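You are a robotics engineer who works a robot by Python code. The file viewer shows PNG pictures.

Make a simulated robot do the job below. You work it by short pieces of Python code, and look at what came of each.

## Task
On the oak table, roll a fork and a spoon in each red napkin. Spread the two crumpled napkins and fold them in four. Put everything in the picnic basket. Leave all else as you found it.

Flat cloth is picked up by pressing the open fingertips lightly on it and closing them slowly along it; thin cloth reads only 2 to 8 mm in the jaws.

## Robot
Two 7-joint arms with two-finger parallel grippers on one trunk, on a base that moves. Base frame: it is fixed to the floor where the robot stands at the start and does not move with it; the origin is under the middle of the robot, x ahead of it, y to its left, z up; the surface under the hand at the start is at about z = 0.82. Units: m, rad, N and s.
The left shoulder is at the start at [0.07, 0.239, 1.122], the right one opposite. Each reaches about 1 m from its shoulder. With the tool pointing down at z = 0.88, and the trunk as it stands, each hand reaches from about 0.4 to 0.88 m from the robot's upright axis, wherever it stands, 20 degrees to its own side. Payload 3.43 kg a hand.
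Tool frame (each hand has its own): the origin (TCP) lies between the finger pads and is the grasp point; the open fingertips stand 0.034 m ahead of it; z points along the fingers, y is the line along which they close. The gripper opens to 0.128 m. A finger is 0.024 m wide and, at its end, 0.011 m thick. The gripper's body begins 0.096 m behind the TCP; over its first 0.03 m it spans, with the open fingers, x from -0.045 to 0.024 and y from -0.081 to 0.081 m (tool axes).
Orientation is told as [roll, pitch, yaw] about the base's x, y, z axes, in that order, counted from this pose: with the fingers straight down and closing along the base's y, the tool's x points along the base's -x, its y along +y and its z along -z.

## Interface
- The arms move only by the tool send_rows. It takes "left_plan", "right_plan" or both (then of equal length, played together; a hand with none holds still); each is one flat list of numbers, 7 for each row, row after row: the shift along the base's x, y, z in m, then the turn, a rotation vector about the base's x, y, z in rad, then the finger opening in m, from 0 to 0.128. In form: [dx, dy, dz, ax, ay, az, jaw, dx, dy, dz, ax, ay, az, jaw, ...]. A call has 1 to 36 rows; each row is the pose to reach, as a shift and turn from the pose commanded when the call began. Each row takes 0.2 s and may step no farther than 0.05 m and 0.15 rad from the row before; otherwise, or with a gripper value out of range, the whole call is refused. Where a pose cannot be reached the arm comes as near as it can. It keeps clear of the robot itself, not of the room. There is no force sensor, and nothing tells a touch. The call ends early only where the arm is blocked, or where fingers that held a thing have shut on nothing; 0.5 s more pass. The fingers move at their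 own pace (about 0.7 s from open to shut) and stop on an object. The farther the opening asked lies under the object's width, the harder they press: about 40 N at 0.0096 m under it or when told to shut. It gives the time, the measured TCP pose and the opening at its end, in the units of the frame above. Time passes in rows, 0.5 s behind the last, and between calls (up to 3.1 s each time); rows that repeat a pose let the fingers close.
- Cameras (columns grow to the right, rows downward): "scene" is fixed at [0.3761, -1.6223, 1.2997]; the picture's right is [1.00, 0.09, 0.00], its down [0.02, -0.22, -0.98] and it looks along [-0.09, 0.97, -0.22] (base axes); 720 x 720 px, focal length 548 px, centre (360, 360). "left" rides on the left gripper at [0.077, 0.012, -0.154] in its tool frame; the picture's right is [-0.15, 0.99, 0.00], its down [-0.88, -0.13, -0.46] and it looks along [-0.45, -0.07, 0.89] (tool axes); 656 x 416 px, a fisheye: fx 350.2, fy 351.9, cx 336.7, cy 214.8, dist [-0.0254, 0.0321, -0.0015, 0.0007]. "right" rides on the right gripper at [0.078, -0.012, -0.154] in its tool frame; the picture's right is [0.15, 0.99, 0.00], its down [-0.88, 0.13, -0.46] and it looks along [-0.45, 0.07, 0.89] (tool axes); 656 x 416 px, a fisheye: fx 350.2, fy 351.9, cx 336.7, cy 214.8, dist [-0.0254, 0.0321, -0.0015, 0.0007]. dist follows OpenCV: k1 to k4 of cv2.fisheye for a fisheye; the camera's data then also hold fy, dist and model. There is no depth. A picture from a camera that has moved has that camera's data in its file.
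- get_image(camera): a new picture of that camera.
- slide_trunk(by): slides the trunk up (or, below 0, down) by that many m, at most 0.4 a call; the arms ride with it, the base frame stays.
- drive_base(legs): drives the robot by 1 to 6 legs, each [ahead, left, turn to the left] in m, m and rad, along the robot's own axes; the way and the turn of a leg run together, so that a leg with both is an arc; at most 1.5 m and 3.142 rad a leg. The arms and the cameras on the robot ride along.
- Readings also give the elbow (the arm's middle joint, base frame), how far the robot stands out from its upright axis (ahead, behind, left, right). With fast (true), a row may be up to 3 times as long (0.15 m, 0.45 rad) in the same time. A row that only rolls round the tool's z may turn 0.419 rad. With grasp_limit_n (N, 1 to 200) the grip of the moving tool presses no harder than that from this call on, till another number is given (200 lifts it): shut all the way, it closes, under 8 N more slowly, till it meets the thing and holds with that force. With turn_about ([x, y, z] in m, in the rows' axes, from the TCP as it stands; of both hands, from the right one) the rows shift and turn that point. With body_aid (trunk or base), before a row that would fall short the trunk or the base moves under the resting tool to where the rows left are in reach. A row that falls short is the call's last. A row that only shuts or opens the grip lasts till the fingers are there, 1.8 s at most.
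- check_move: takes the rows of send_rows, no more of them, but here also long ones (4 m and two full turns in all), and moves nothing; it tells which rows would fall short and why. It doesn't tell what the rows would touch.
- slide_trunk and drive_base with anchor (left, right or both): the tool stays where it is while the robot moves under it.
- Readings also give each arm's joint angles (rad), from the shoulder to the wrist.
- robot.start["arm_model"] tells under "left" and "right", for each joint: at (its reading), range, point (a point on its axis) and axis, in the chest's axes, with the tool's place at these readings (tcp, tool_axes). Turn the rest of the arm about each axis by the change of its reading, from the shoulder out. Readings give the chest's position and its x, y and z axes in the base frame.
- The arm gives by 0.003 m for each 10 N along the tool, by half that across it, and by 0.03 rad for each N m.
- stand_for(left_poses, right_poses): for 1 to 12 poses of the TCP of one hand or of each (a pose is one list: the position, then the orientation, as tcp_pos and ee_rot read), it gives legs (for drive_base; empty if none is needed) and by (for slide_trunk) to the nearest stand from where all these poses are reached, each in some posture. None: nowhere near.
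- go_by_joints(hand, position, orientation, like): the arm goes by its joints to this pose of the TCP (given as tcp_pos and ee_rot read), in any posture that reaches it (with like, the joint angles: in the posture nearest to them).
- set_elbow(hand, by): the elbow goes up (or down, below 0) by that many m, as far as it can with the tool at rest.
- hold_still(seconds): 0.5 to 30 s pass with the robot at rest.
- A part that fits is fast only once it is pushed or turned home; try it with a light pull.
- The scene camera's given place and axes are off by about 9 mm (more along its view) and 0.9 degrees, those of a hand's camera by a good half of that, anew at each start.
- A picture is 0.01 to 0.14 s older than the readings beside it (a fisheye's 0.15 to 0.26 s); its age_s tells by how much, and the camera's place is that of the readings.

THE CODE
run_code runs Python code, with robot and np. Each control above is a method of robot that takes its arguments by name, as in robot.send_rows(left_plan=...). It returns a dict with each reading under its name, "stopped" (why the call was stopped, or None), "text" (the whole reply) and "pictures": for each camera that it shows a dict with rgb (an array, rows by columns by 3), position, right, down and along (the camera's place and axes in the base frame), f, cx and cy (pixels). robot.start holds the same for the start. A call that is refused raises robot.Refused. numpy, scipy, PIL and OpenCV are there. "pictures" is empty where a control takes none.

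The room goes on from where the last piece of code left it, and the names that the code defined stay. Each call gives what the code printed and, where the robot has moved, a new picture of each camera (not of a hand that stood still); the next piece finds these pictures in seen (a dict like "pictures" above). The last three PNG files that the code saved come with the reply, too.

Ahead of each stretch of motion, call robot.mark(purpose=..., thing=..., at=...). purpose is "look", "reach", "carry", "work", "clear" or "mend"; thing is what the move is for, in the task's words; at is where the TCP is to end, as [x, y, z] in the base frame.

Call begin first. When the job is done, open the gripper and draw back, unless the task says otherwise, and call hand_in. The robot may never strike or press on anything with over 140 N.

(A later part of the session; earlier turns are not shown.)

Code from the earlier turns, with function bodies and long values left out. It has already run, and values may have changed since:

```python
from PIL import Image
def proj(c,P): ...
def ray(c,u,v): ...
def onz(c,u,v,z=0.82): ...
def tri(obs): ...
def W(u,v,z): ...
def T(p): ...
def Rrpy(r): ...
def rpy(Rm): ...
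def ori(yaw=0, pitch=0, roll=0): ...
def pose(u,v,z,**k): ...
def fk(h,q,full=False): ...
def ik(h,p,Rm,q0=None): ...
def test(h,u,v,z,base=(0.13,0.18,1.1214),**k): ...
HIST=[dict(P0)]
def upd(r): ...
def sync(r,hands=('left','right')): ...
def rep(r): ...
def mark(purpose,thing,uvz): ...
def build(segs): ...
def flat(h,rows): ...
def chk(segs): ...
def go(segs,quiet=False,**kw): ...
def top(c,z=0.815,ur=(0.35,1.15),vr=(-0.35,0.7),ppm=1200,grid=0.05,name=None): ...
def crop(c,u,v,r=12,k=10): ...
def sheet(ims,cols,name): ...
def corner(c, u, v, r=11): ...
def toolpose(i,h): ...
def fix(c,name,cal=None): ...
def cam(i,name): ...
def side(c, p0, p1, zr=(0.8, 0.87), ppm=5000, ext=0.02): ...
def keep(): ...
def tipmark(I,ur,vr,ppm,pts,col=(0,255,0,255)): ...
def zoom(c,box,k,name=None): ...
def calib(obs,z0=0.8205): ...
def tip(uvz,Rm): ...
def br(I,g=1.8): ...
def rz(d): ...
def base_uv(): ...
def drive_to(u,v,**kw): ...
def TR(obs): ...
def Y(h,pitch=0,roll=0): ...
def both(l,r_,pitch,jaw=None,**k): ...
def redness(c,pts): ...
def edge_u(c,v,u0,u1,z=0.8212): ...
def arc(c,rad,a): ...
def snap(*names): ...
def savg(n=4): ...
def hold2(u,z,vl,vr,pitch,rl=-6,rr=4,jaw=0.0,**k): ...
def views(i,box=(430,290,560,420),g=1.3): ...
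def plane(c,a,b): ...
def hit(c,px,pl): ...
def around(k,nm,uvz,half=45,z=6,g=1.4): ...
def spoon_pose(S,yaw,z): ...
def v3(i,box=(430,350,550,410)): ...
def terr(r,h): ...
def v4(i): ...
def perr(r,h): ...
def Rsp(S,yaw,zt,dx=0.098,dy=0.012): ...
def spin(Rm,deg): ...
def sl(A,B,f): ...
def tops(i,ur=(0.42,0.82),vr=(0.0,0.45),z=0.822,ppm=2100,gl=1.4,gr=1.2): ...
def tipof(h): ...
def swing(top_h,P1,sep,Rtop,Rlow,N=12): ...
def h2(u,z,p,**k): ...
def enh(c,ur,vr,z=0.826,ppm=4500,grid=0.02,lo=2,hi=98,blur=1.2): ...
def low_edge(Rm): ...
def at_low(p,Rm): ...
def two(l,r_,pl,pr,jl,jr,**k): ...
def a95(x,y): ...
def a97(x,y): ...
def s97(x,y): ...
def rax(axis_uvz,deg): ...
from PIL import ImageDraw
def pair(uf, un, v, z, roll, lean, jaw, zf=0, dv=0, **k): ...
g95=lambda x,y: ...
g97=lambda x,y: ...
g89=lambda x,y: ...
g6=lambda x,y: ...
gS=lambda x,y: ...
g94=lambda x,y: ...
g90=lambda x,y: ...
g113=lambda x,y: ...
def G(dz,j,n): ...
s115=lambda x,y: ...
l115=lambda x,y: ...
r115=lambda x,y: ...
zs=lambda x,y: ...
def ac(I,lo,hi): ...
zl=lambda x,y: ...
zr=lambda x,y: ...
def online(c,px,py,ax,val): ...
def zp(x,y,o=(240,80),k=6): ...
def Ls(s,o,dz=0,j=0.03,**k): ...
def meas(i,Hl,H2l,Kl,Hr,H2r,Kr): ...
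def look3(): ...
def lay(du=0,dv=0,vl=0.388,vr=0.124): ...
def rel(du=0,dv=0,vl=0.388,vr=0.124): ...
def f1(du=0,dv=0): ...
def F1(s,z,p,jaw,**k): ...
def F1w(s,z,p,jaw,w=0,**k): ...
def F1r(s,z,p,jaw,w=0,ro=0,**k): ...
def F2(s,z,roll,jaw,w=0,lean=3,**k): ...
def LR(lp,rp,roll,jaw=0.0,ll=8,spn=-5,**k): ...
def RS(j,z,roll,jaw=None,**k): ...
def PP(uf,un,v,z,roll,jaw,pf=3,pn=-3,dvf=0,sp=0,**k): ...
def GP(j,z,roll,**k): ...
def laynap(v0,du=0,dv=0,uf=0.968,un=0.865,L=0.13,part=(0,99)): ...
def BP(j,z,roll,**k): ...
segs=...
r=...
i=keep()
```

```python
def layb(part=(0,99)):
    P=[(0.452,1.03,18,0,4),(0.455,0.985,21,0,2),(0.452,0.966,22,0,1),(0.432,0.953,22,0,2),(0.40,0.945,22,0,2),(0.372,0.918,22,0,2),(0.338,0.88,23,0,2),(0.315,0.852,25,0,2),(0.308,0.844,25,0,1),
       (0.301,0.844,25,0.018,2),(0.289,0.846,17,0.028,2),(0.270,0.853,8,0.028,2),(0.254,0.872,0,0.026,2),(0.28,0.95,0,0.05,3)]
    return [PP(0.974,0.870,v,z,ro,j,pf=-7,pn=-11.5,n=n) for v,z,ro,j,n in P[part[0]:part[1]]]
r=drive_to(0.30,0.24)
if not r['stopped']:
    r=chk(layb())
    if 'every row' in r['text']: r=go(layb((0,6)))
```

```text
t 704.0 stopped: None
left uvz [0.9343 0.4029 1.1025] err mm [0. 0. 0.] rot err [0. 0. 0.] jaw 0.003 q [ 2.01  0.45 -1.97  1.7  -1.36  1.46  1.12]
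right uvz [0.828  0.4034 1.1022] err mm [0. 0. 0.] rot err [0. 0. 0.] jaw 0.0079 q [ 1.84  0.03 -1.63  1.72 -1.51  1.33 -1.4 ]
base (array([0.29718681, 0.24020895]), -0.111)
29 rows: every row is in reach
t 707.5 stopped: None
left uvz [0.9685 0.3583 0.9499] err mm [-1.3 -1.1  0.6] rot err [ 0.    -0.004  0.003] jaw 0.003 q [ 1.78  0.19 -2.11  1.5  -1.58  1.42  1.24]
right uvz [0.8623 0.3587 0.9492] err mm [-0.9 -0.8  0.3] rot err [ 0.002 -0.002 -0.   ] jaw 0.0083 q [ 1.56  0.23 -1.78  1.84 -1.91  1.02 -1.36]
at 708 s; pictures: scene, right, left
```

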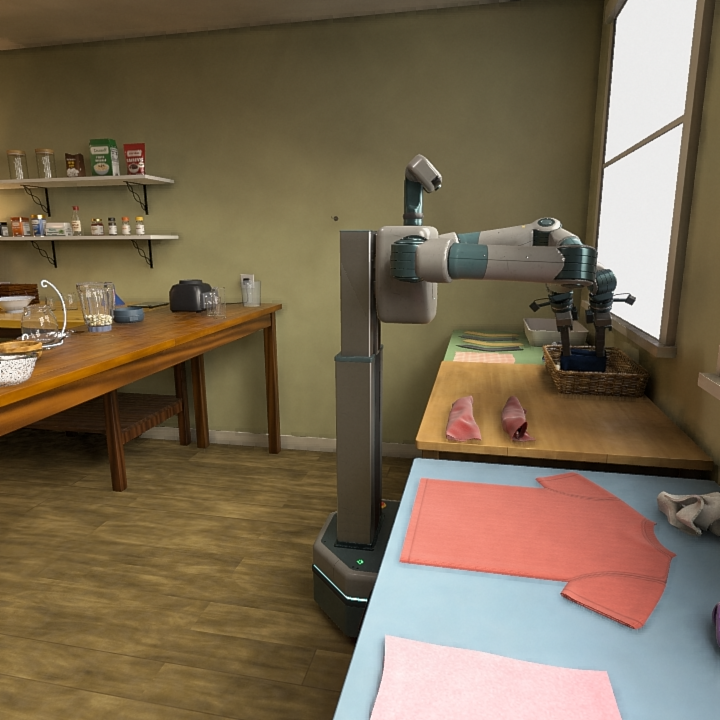

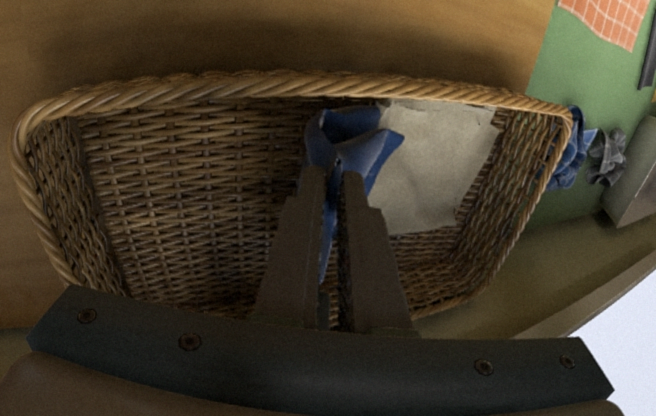

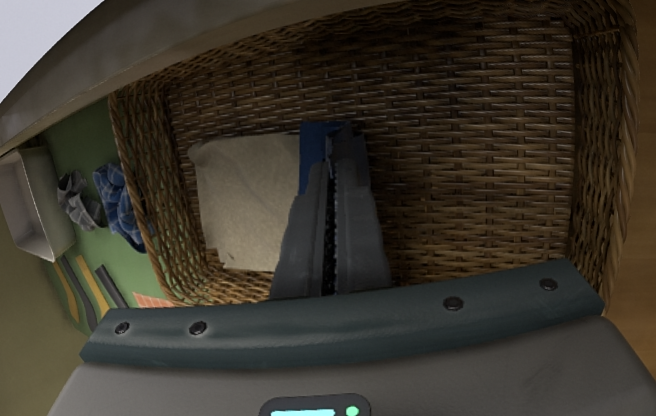

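```python
snap('left','right','scene'); i=keep(); print(i)
sheet([ac(zoom(HIST[i]['left'],(200,80,420,300),4.3),0,130),ac(zoom(HIST[i]['right'],(260,80,480,300),4.3),0,130)],2,'/tmp/c.png')
ac(zoom(HIST[i]['scene'],(540,320,660,400),10),0,170).save('/tmp/e.png')
```

```text
154
at 708 s; pictures: c.png, e.png
```

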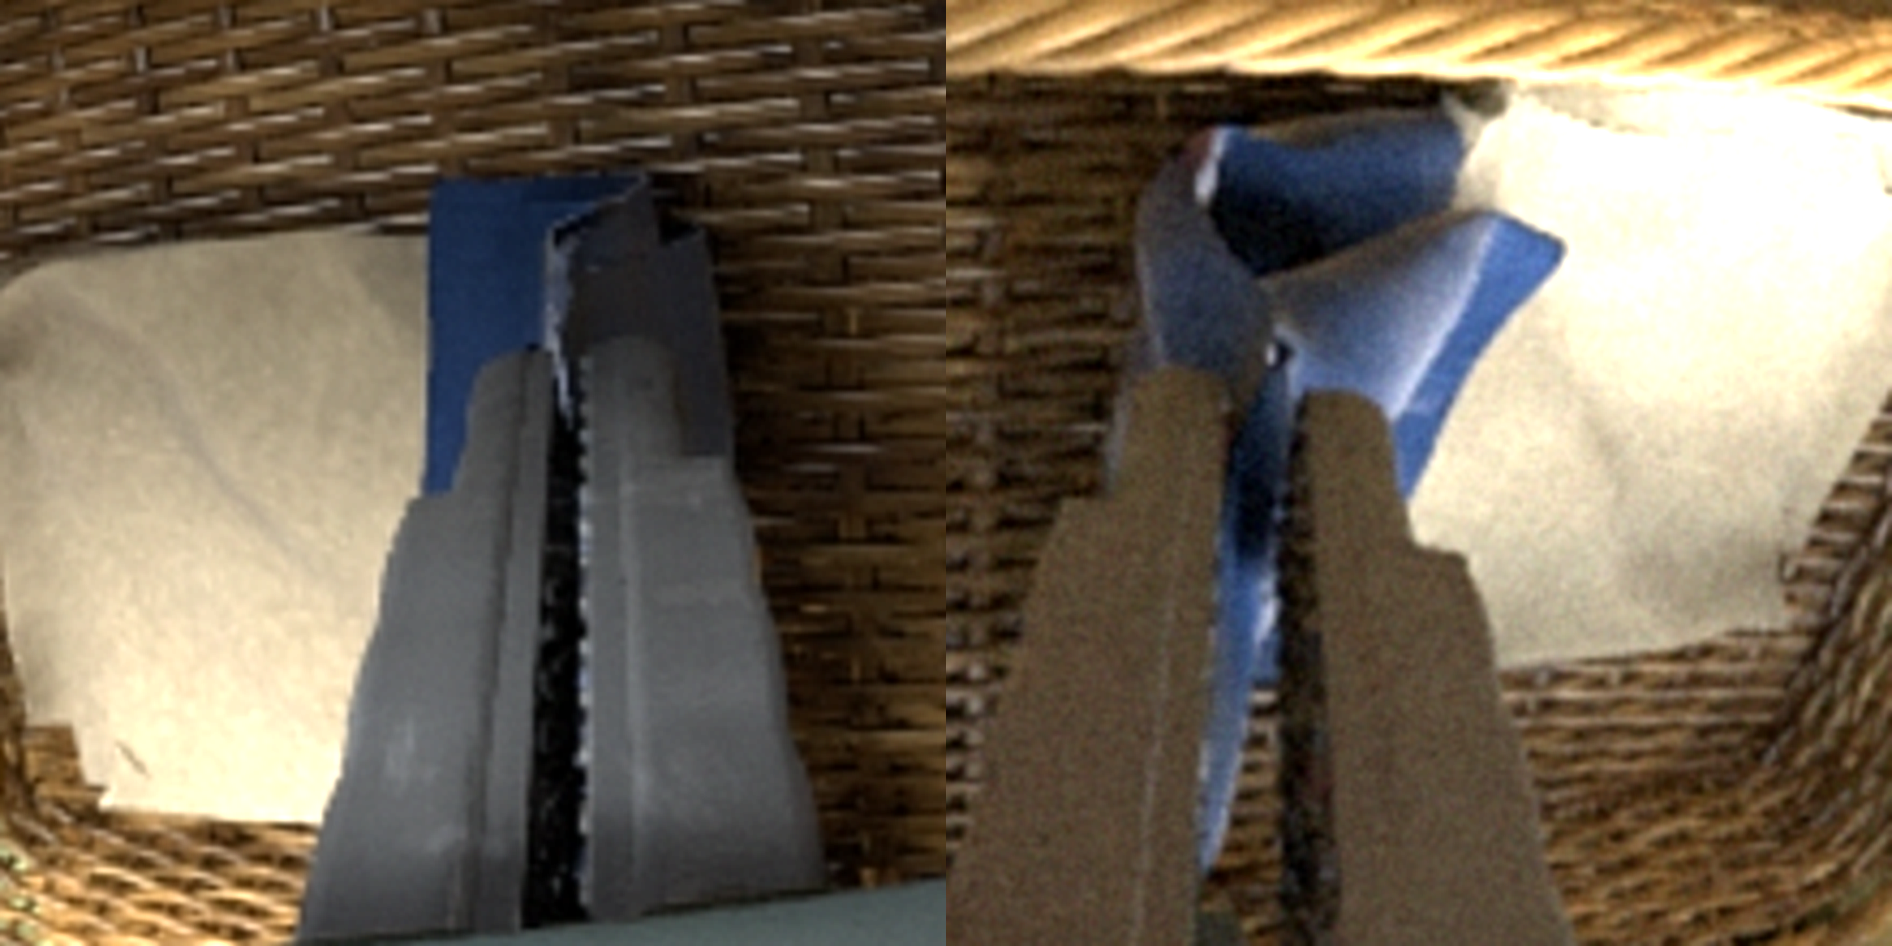

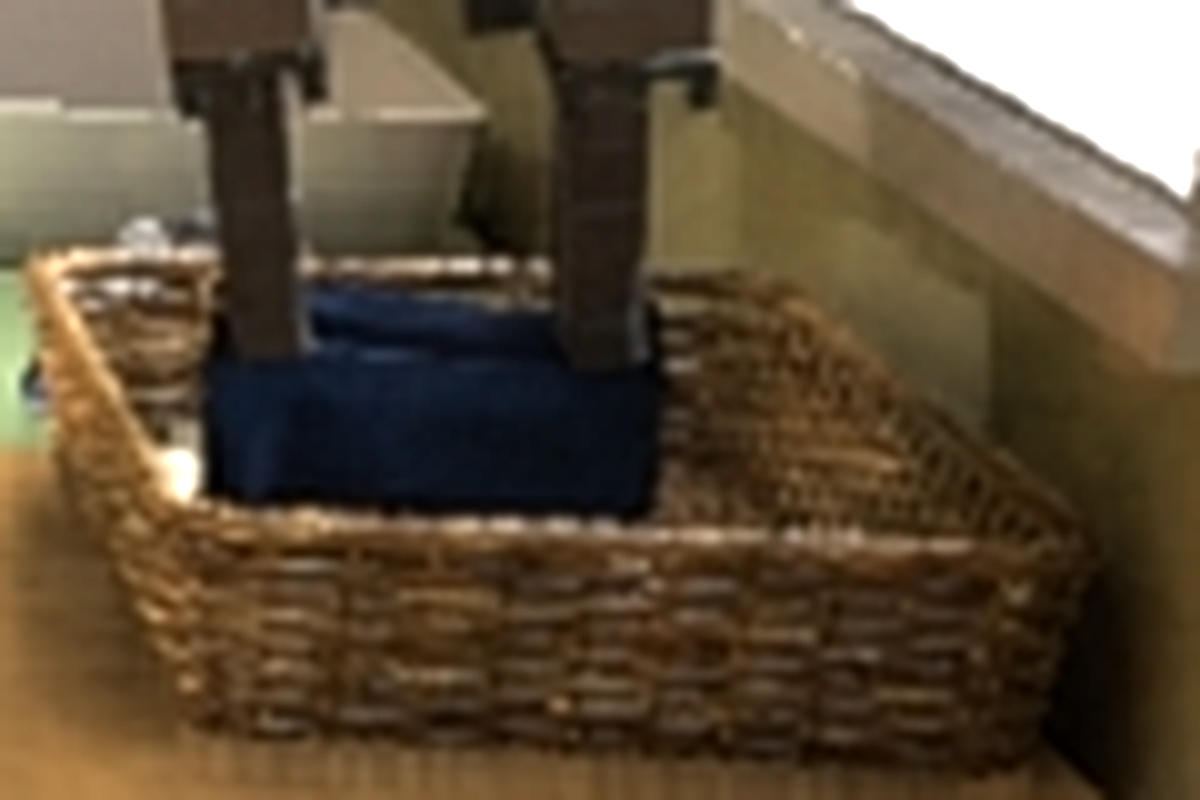

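```python
def PB(v,z,ro,j,n): return PP(0.974,0.870,v,z,ro,j,pf=-7,pn=-11.5,n=n)
r=go([PB(0.344,0.88,23,0,2),PB(0.321,0.853,25,0,2),PB(0.314,0.845,25,0,1)])
```

```text
t 709.1 stopped: None
left uvz [0.969  0.298  0.8765] err mm [-0.9 -1.7  0.9] rot err [0.003 0.001 0.003] jaw 0.003 q [ 1.63  0.01 -2.14  1.3  -1.61  1.42  1.26]
right uvz [0.8623 0.2981 0.8758] err mm [-0.9 -1.8  0.6] rot err [ 0.    -0.005 -0.002] jaw 0.0083 q [ 1.44  0.38 -1.85  1.9  -2.07  0.89 -1.38]
at 709 s; pictures: scene, right, left
```

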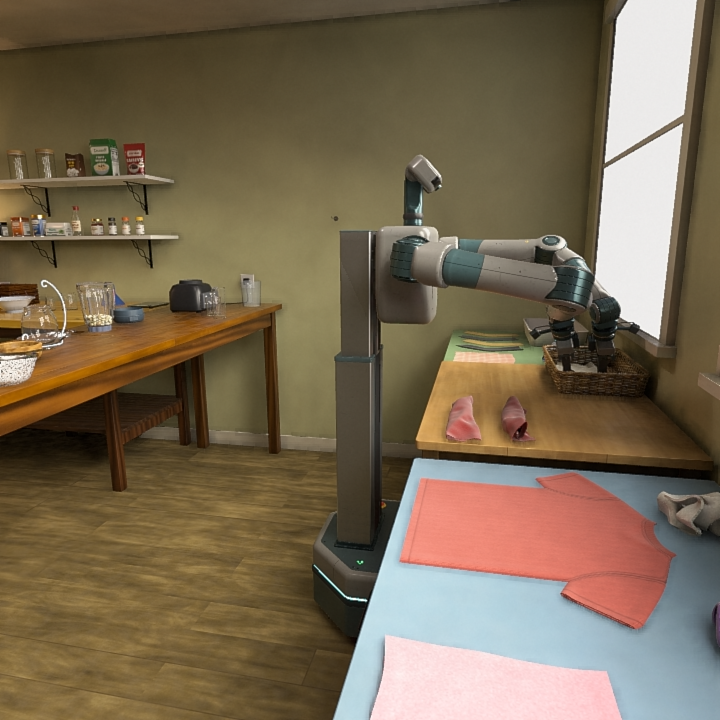

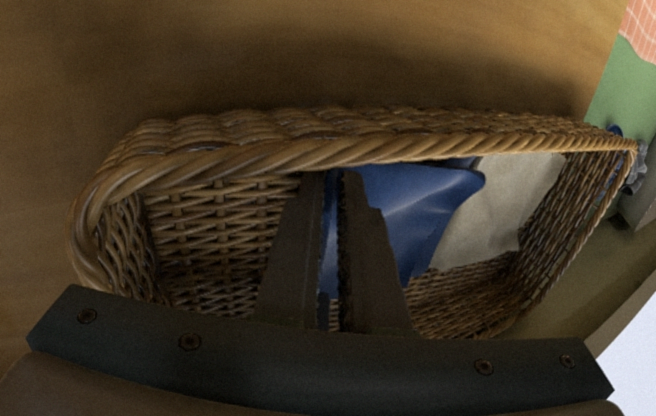

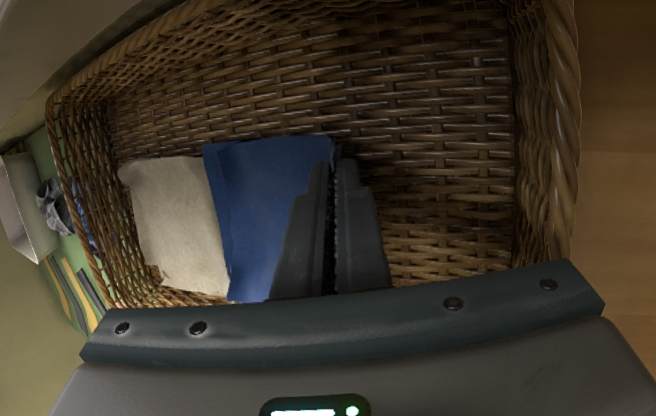

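```python
snap('left','right','scene'); i=keep(); print(i)
tops(i,ur=(0.81,1.05),vr=(0.25,0.50),z=0.833,ppm=3700,gl=2.2,gr=2.2)
```

```text
155
at 709 s; pictures: b.png
```

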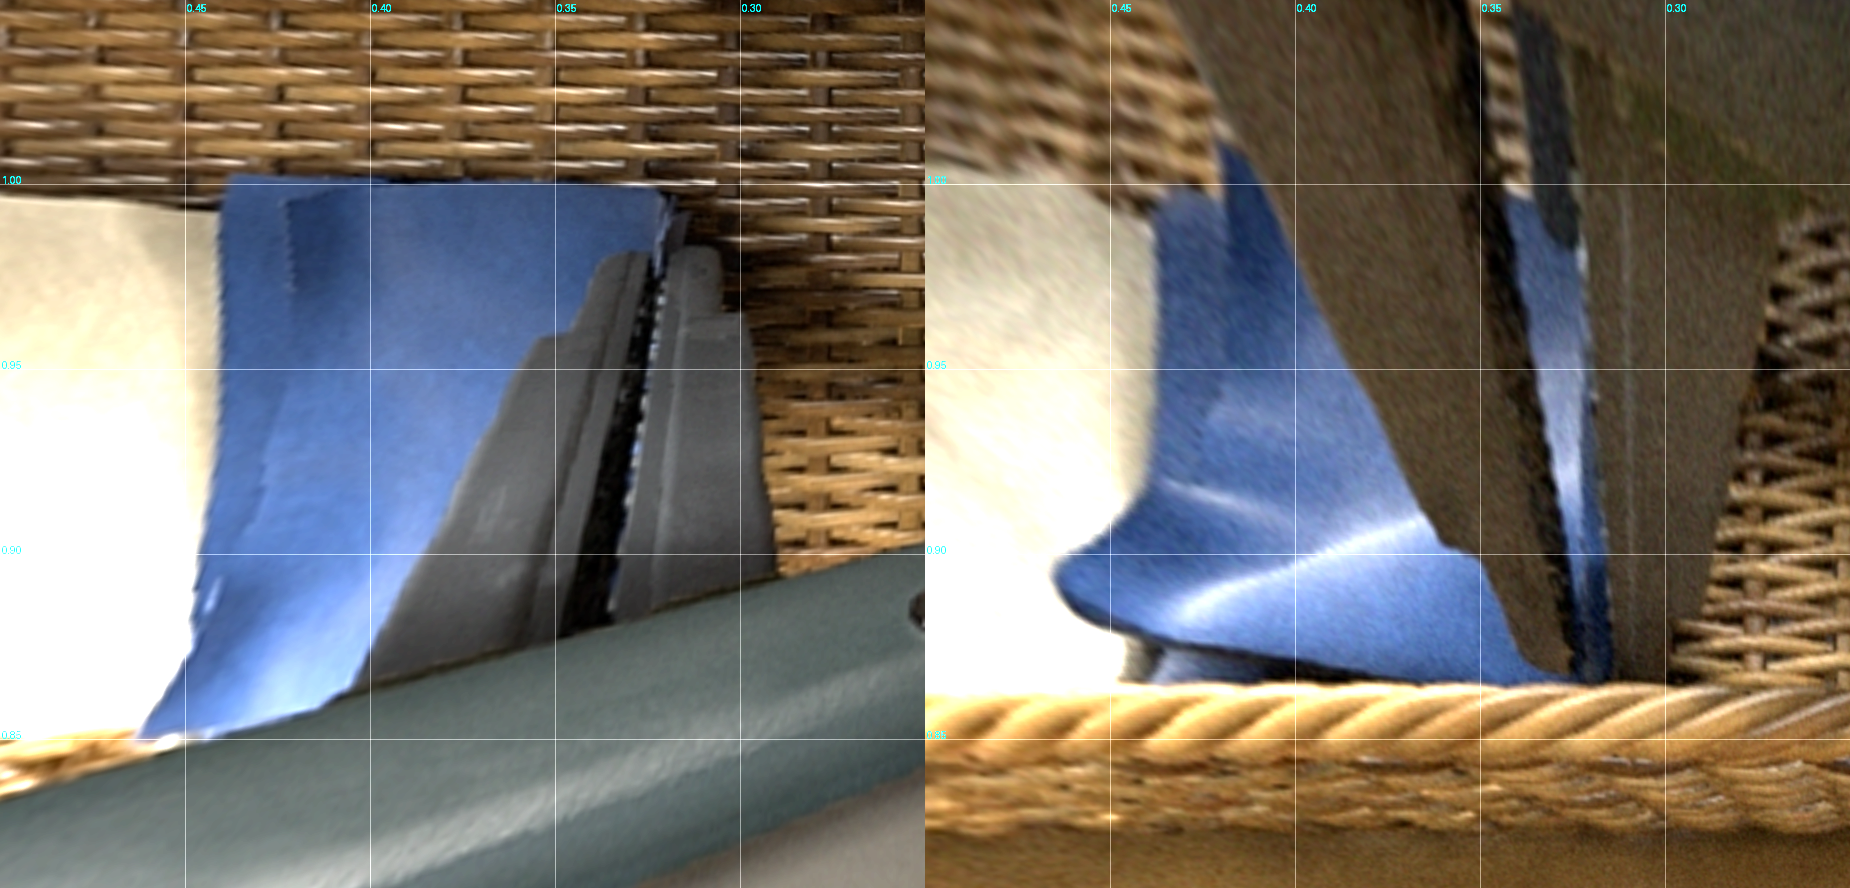

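```python
mark('clear','blue napkin in the basket',tip((0.974,0.29,0.95),ori(yaw=180)))
segs=[PB(0.307,0.845,25,0.02,2),PB(0.295,0.847,17,0.028,2),PB(0.276,0.853,8,0.028,2),PB(0.258,0.872,0,0.026,2),PB(0.29,0.96,0,0.06,3)]
r=go(segs,grasp_limit_n=25)
```

```text
t 712.8 stopped: None
left uvz [0.9687 0.2904 0.9944] err mm [-1.1  0.4  0.7] rot err [-0.004 -0.002  0.003] jaw 0.0604 q [ 1.77  0.3  -1.91  1.55 -1.49  1.25  1.22]
right uvz [0.8621 0.2897 0.9931] err mm [-1.1 -0.3 -0.2] rot err [-0.004 -0.001  0.001] jaw 0.0604 q [ 1.75  0.17 -1.83  1.83 -1.67  1.33 -1.46]
at 713 s; pictures: scene, right, left
```

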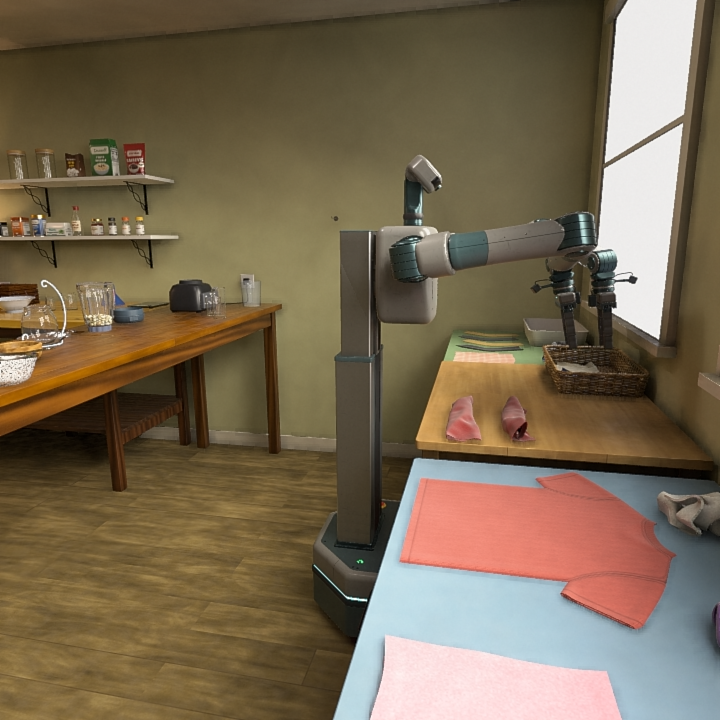

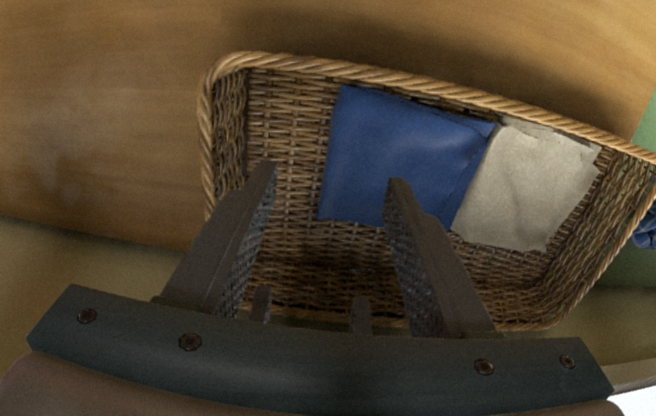

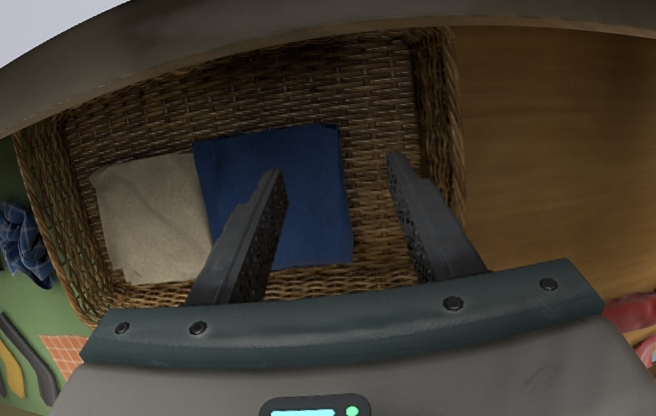

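```python
snap('left','right','scene'); i=keep(); print(i)
tops(i,ur=(0.81,1.07),vr=(0.22,0.63),z=0.833,ppm=2300,gl=2.2,gr=2.2)
ac(zoom(HIST[i]['scene'],(540,320,660,400),10),0,170).save('/tmp/e.png')
```

```text
156
at 713 s; pictures: b.png, e.png
```

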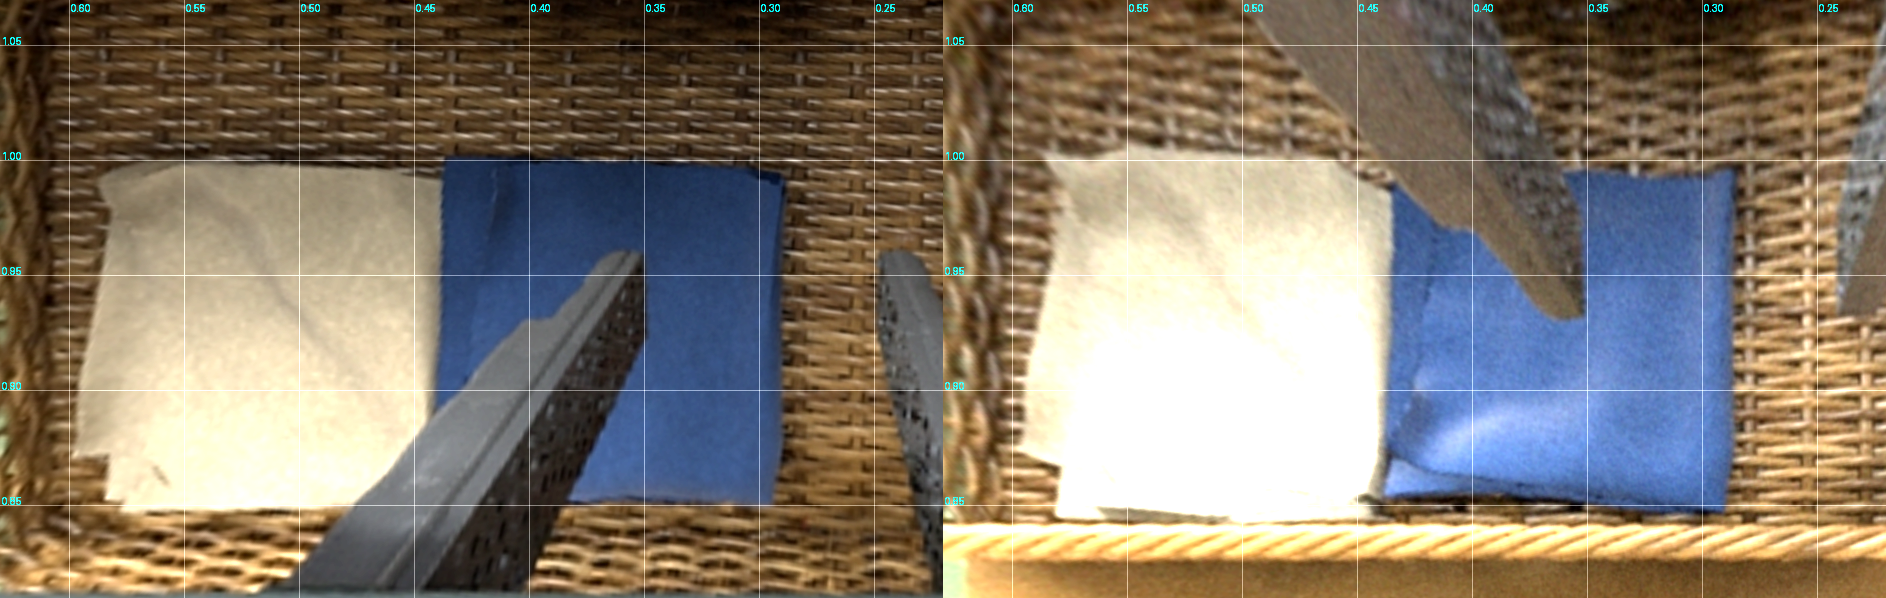

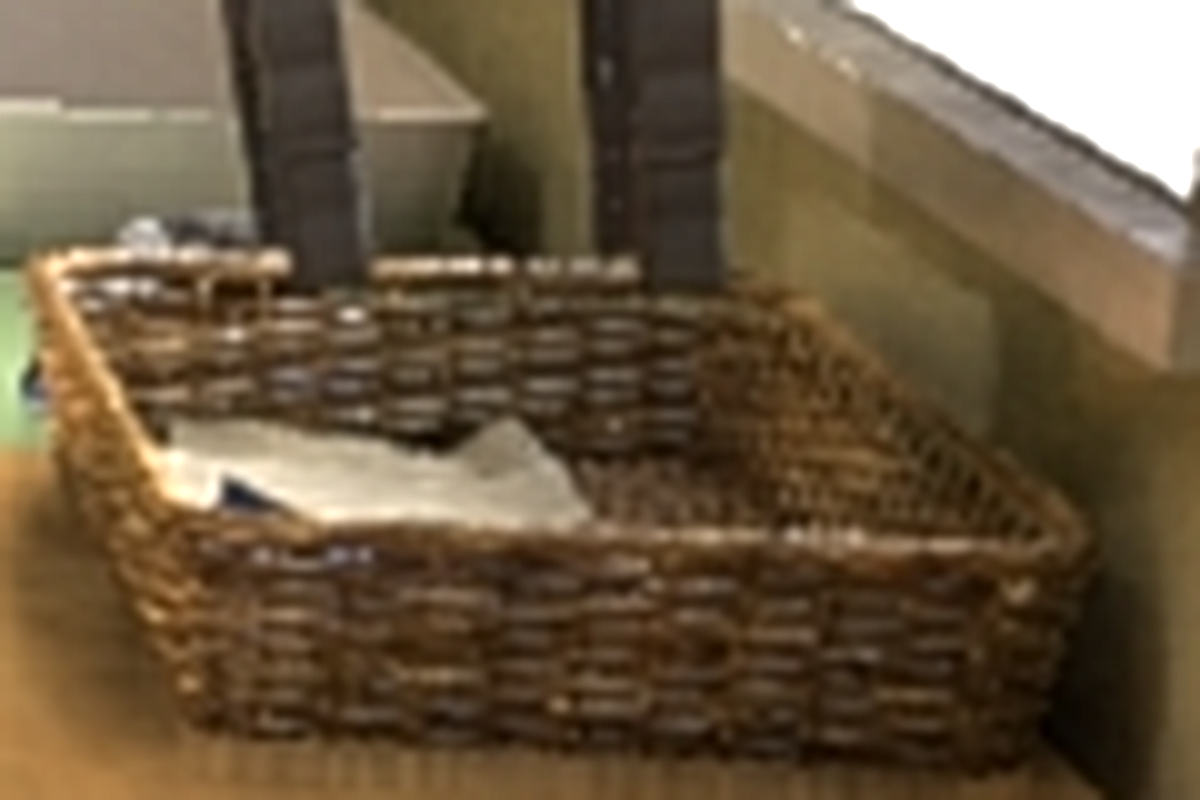

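```python
ims=[]
for k in range(0,100):
    h=HIST[k]
    if 'scene' in h:
        I=br(zoom(h['scene'],(410,300,570,450),1.2),1.2); ImageDraw.Draw(I).text((3,3),str(k),fill=(255,255,0)); ims.append(I)
sheet(ims,10,'/tmp/a.png')
print(len(ims))
```

```text
100
at 713 s; pictures: a.png
```

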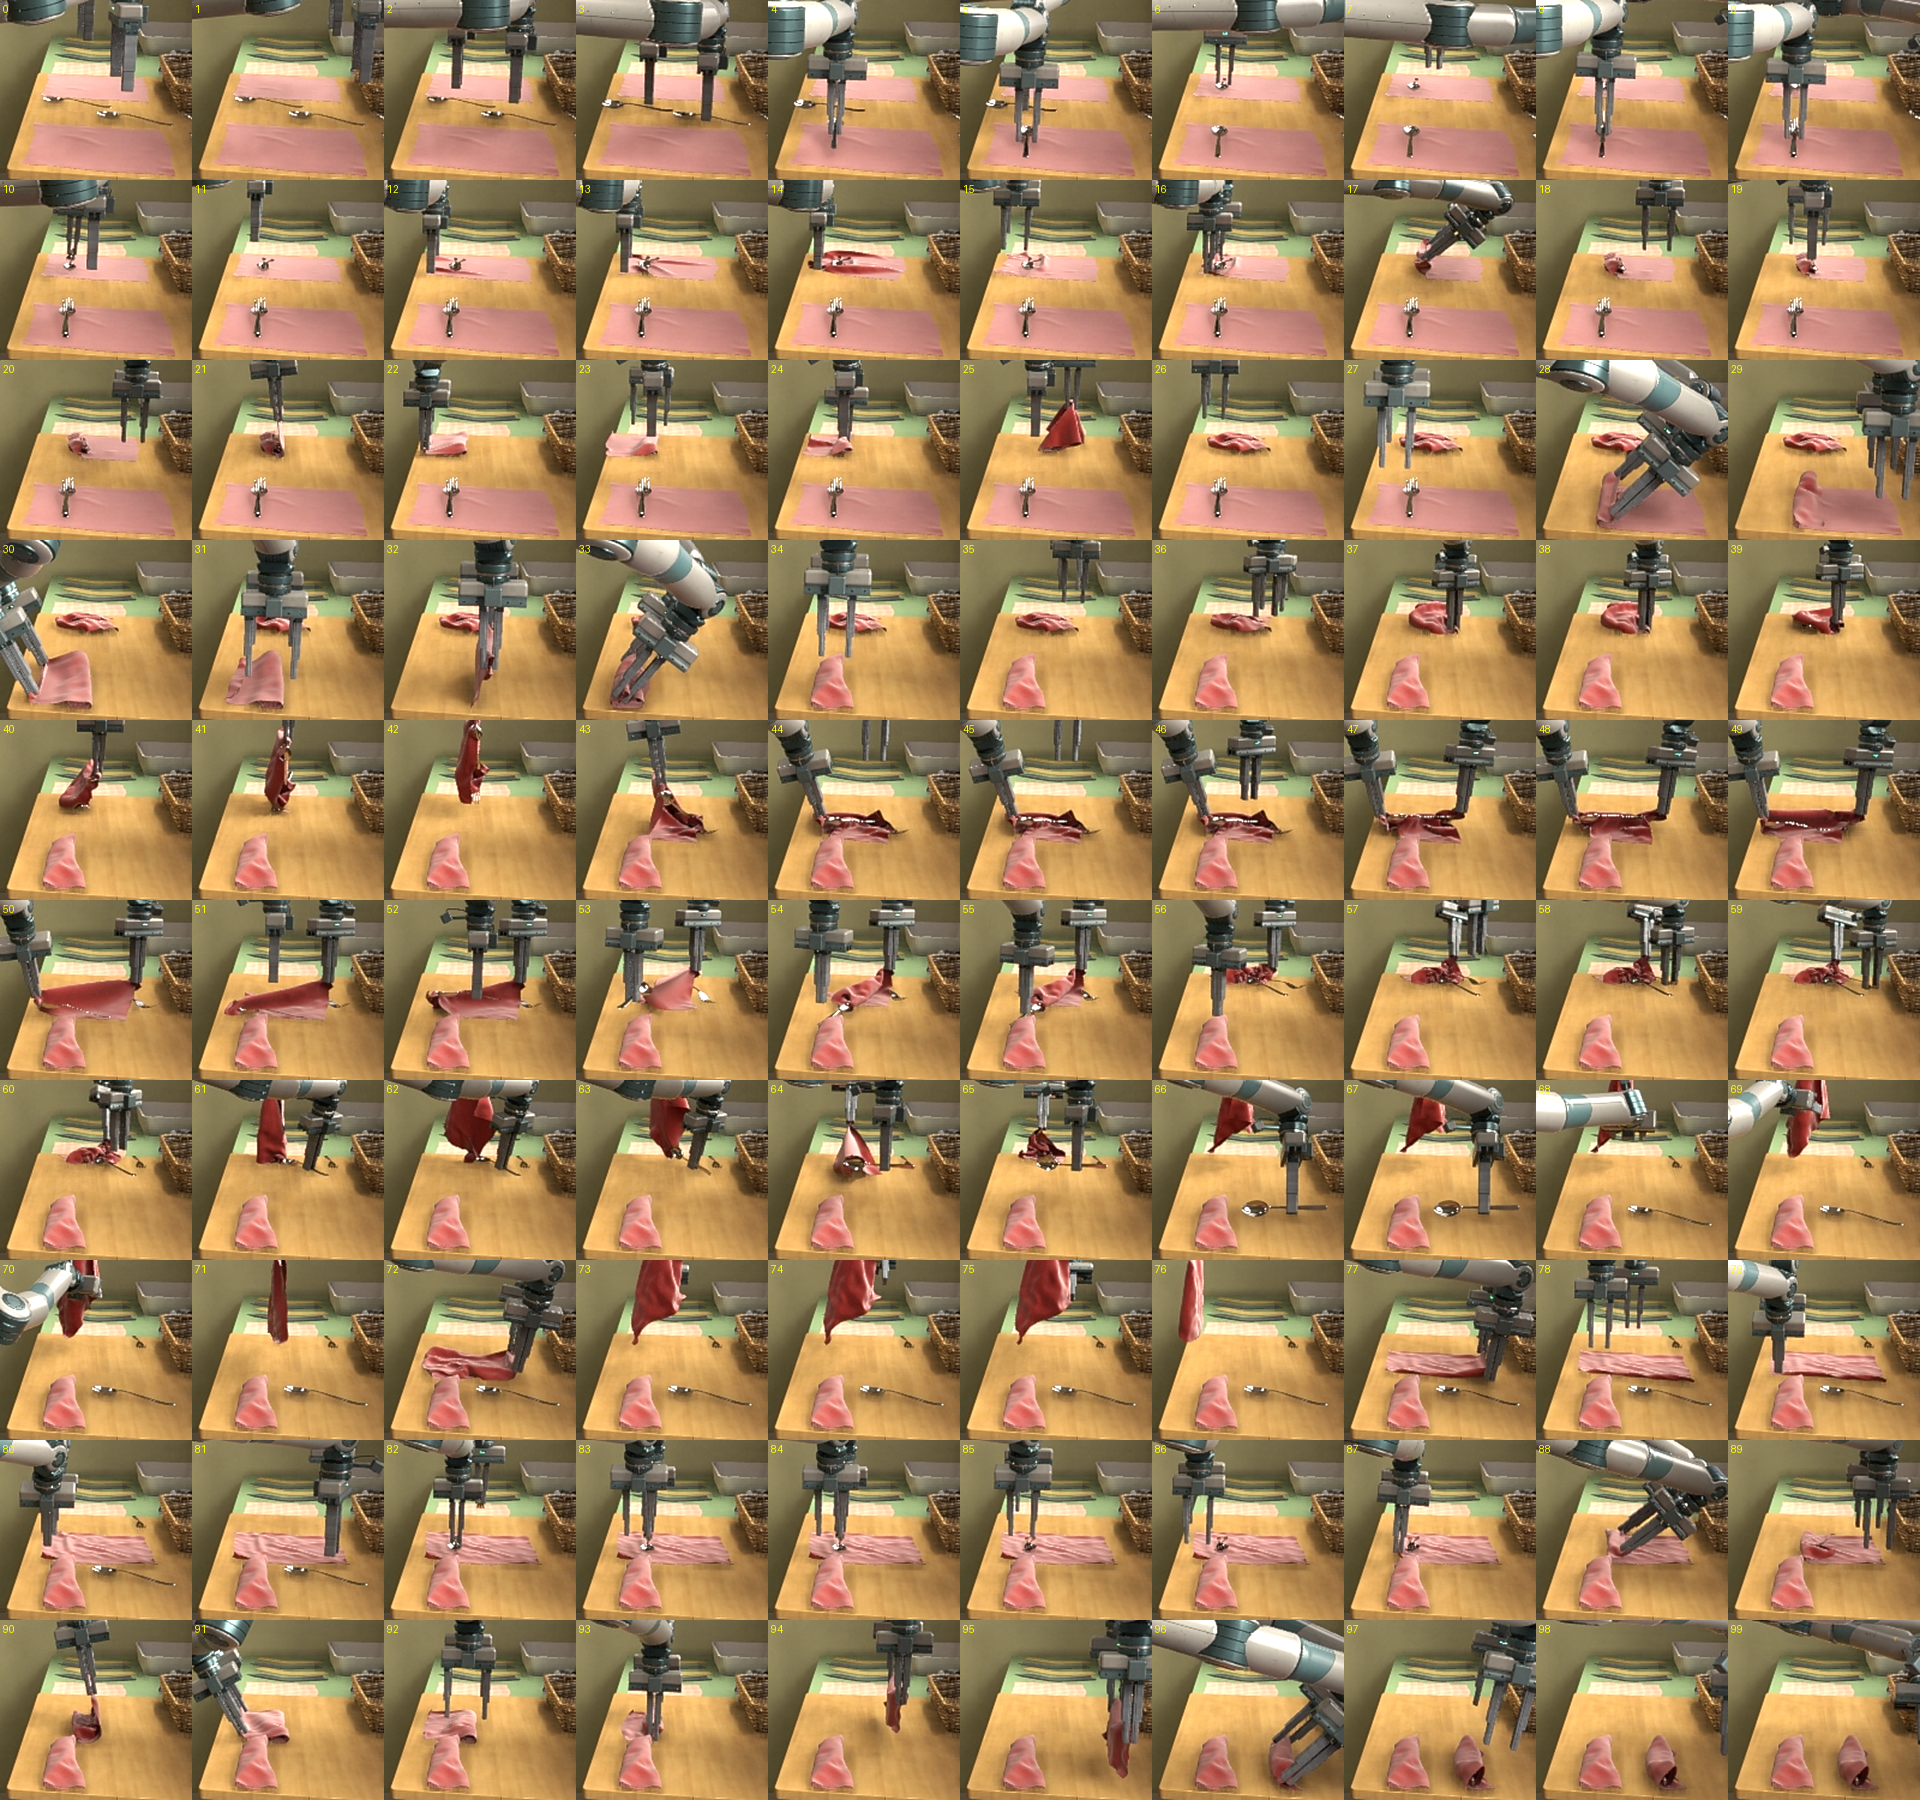

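```python
ims=[]
for k,box in ((29,(425,370,555,450)),(30,(410,370,540,450)),(31,(425,370,555,450)),(32,(425,370,555,450)),(33,(425,370,555,450)),(34,(425,370,555,450)),(90,(430,340,560,420)),(92,(430,340,560,420)),(94,(460,340,590,420)),(95,(480,360,610,440)),(96,(480,370,610,450)),(156,(430,375,560,455))):
    I=br(zoom(HIST[k]['scene'],box,4.8),1.3); ImageDraw.Draw(I).text((3,3),str(k),fill=(255,255,0)); ims.append(I)
sheet(ims,3,'/tmp/a.png')
ims=[]
for k in (32,33,34,94,96,97):
    for nm in ('left','right'):
        if nm in HIST[k]:
            I=br(Image.fromarray(HIST[k][nm]['rgb']),1.3).resize((492,312)); ImageDraw.Draw(I).text((3,3),str(k)+nm,fill=(255,255,0)); ims.append(I)
            c=cam(k,nm); print(k,nm,np.round(T(np.array(c['position'])),3))
sheet(ims,4,'/tmp/b.png')
```

```text
32 left [ 0.614 -0.067  1.099]
32 right [ 0.614 -0.172  1.087]
33 left [ 0.608 -0.068  0.997]
33 right [ 0.601 -0.171  0.986]
34 left [ 0.538 -0.087  1.119]
34 right [ 0.539 -0.163  1.106]
94 left [0.689 0.268 1.114]
94 right [0.689 0.167 1.102]
96 left [ 0.807 -0.057  0.985]
96 right [ 0.8   -0.158  0.977]
97 left [ 0.743 -0.012  1.113]
97 right [ 0.74  -0.189  1.101]
at 713 s; pictures: a.png, b.png
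```

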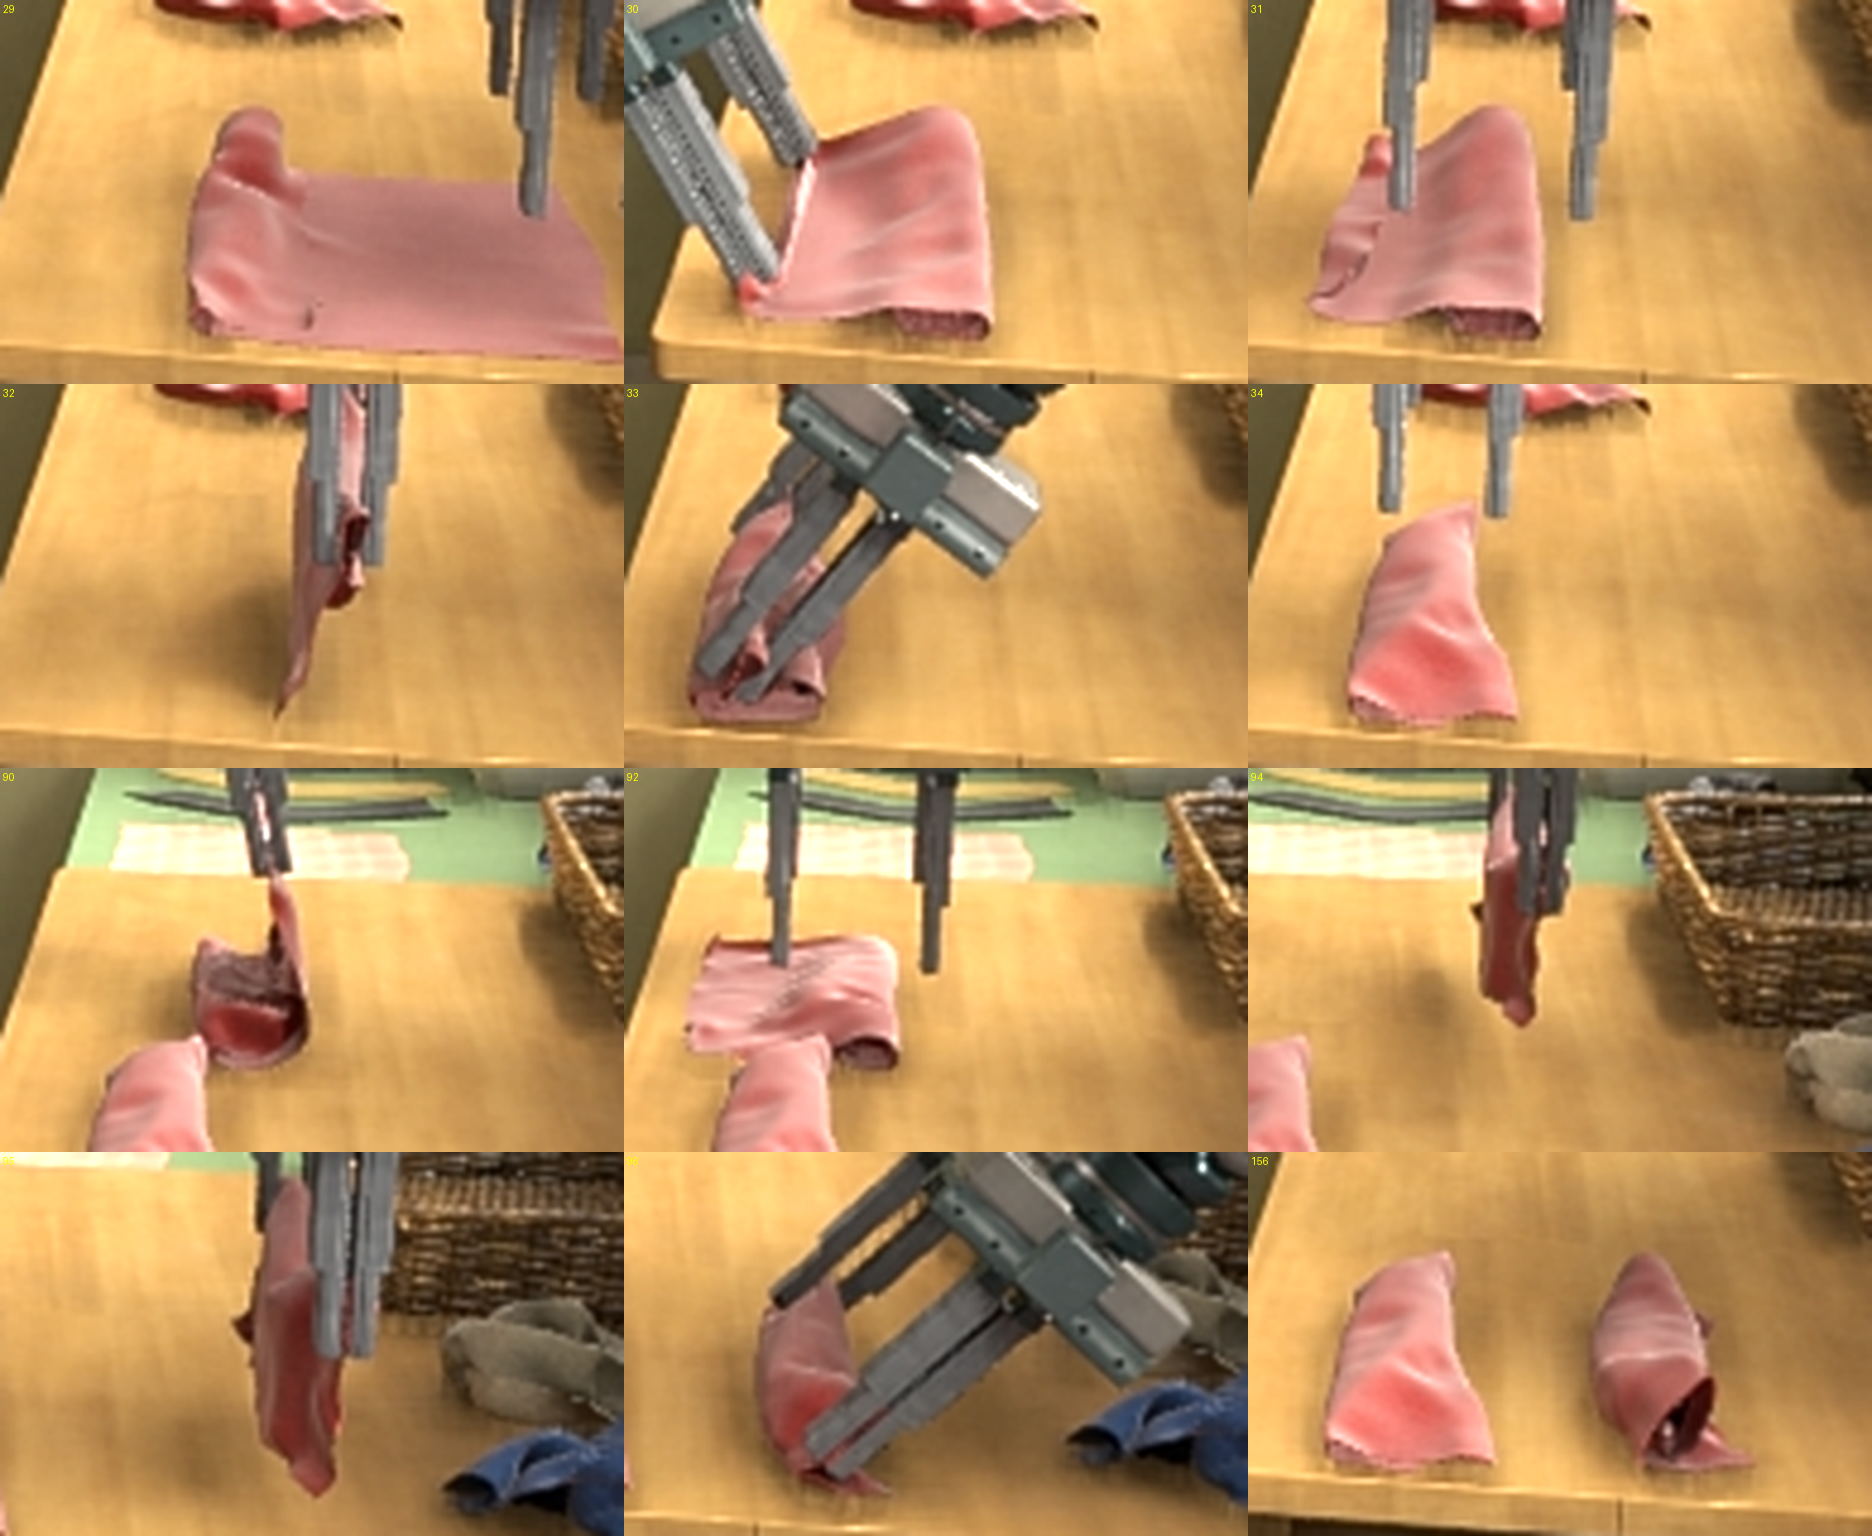

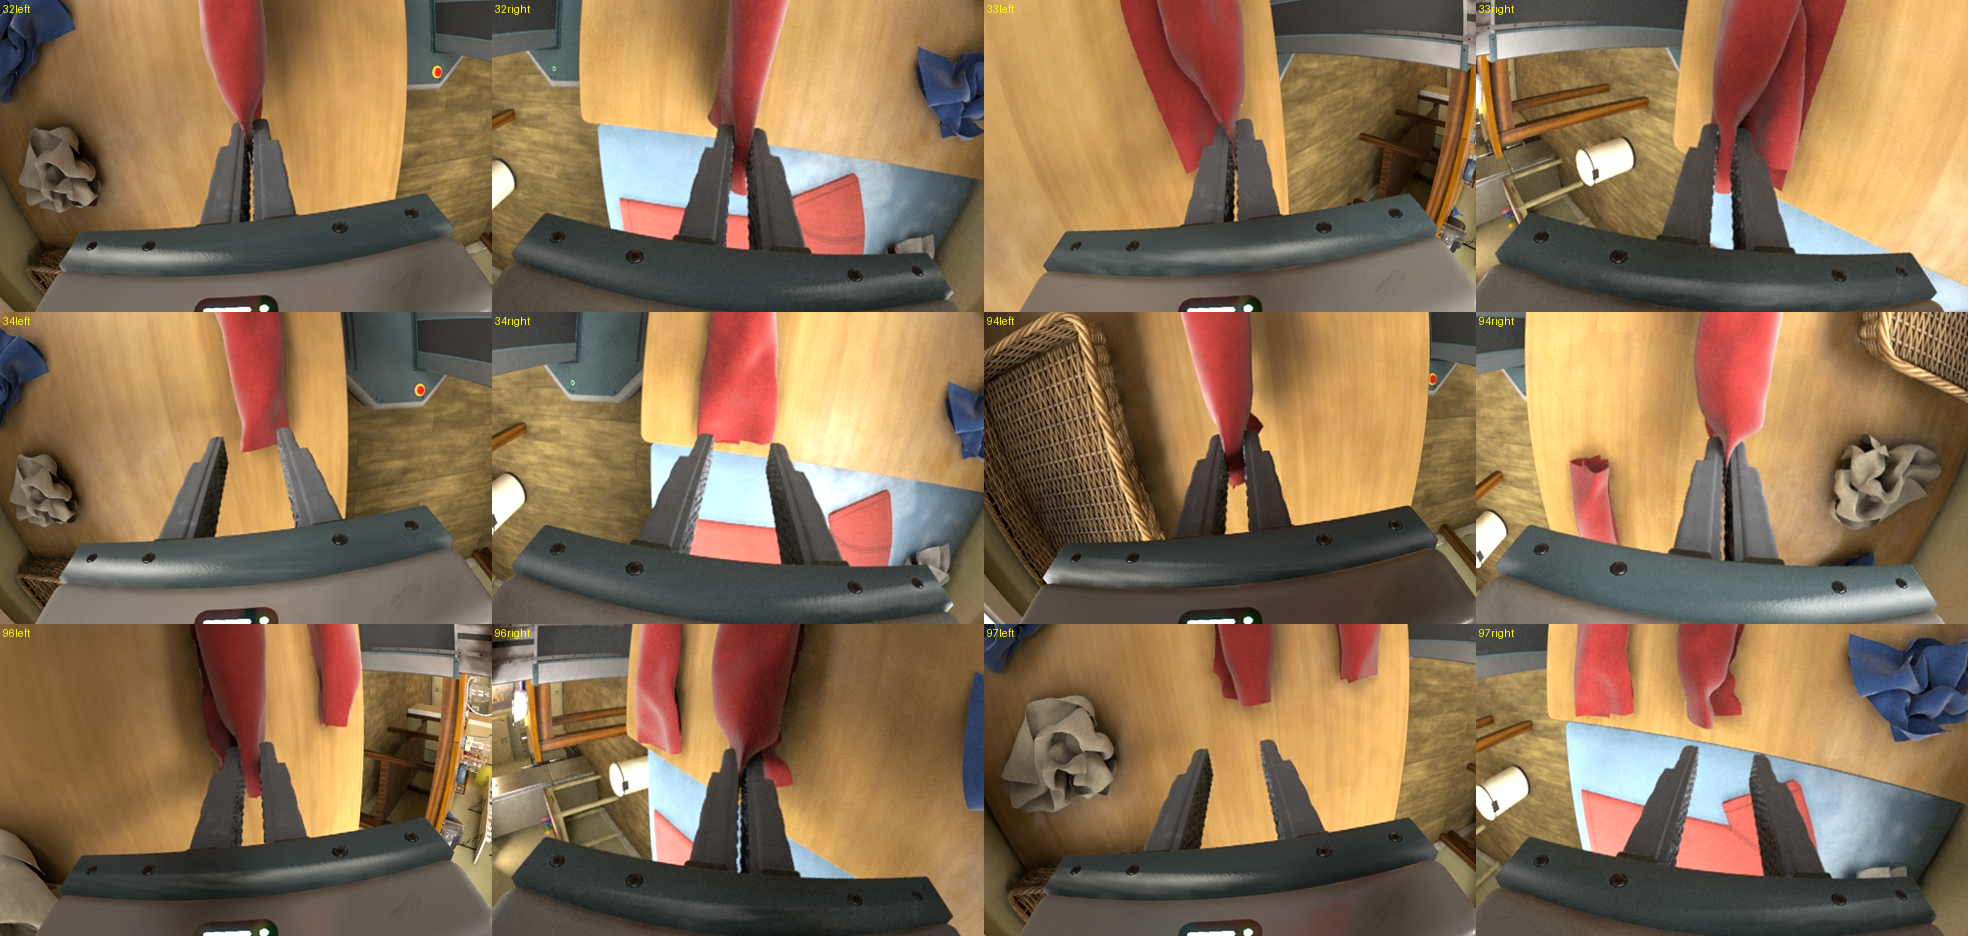

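```python
ims=[ac(zoom(HIST[134]['right'],(320,210,520,340),4.7),0,220),ac(zoom(HIST[133]['right'],(390,225,550,340),5.5),0,220),
     ac(zoom(HIST[143]['right'],(50,90,210,270),3.5),0,220),ac(zoom(HIST[156]['scene'],(440,390,545,447),9),0,220)]
sheet(ims,2,'/tmp/a.png')
ims=[br(top(cam(97,nm),0.835,(0.46,0.78),(-0.32,0.10),2200,0.05),1.2) for nm in ('left','right')]+[br(top(cam(124,'right'),0.835,(0.46,0.78),(-0.32,0.10),2200,0.05),1.3),br(top(cam(124,'left'),0.835,(0.46,0.78),(-0.32,0.10),2200,0.05),1.3)]
sheet(ims,2,'/tmp/b.png')
```

```text
at 713 s; pictures: a.png, b.png
```

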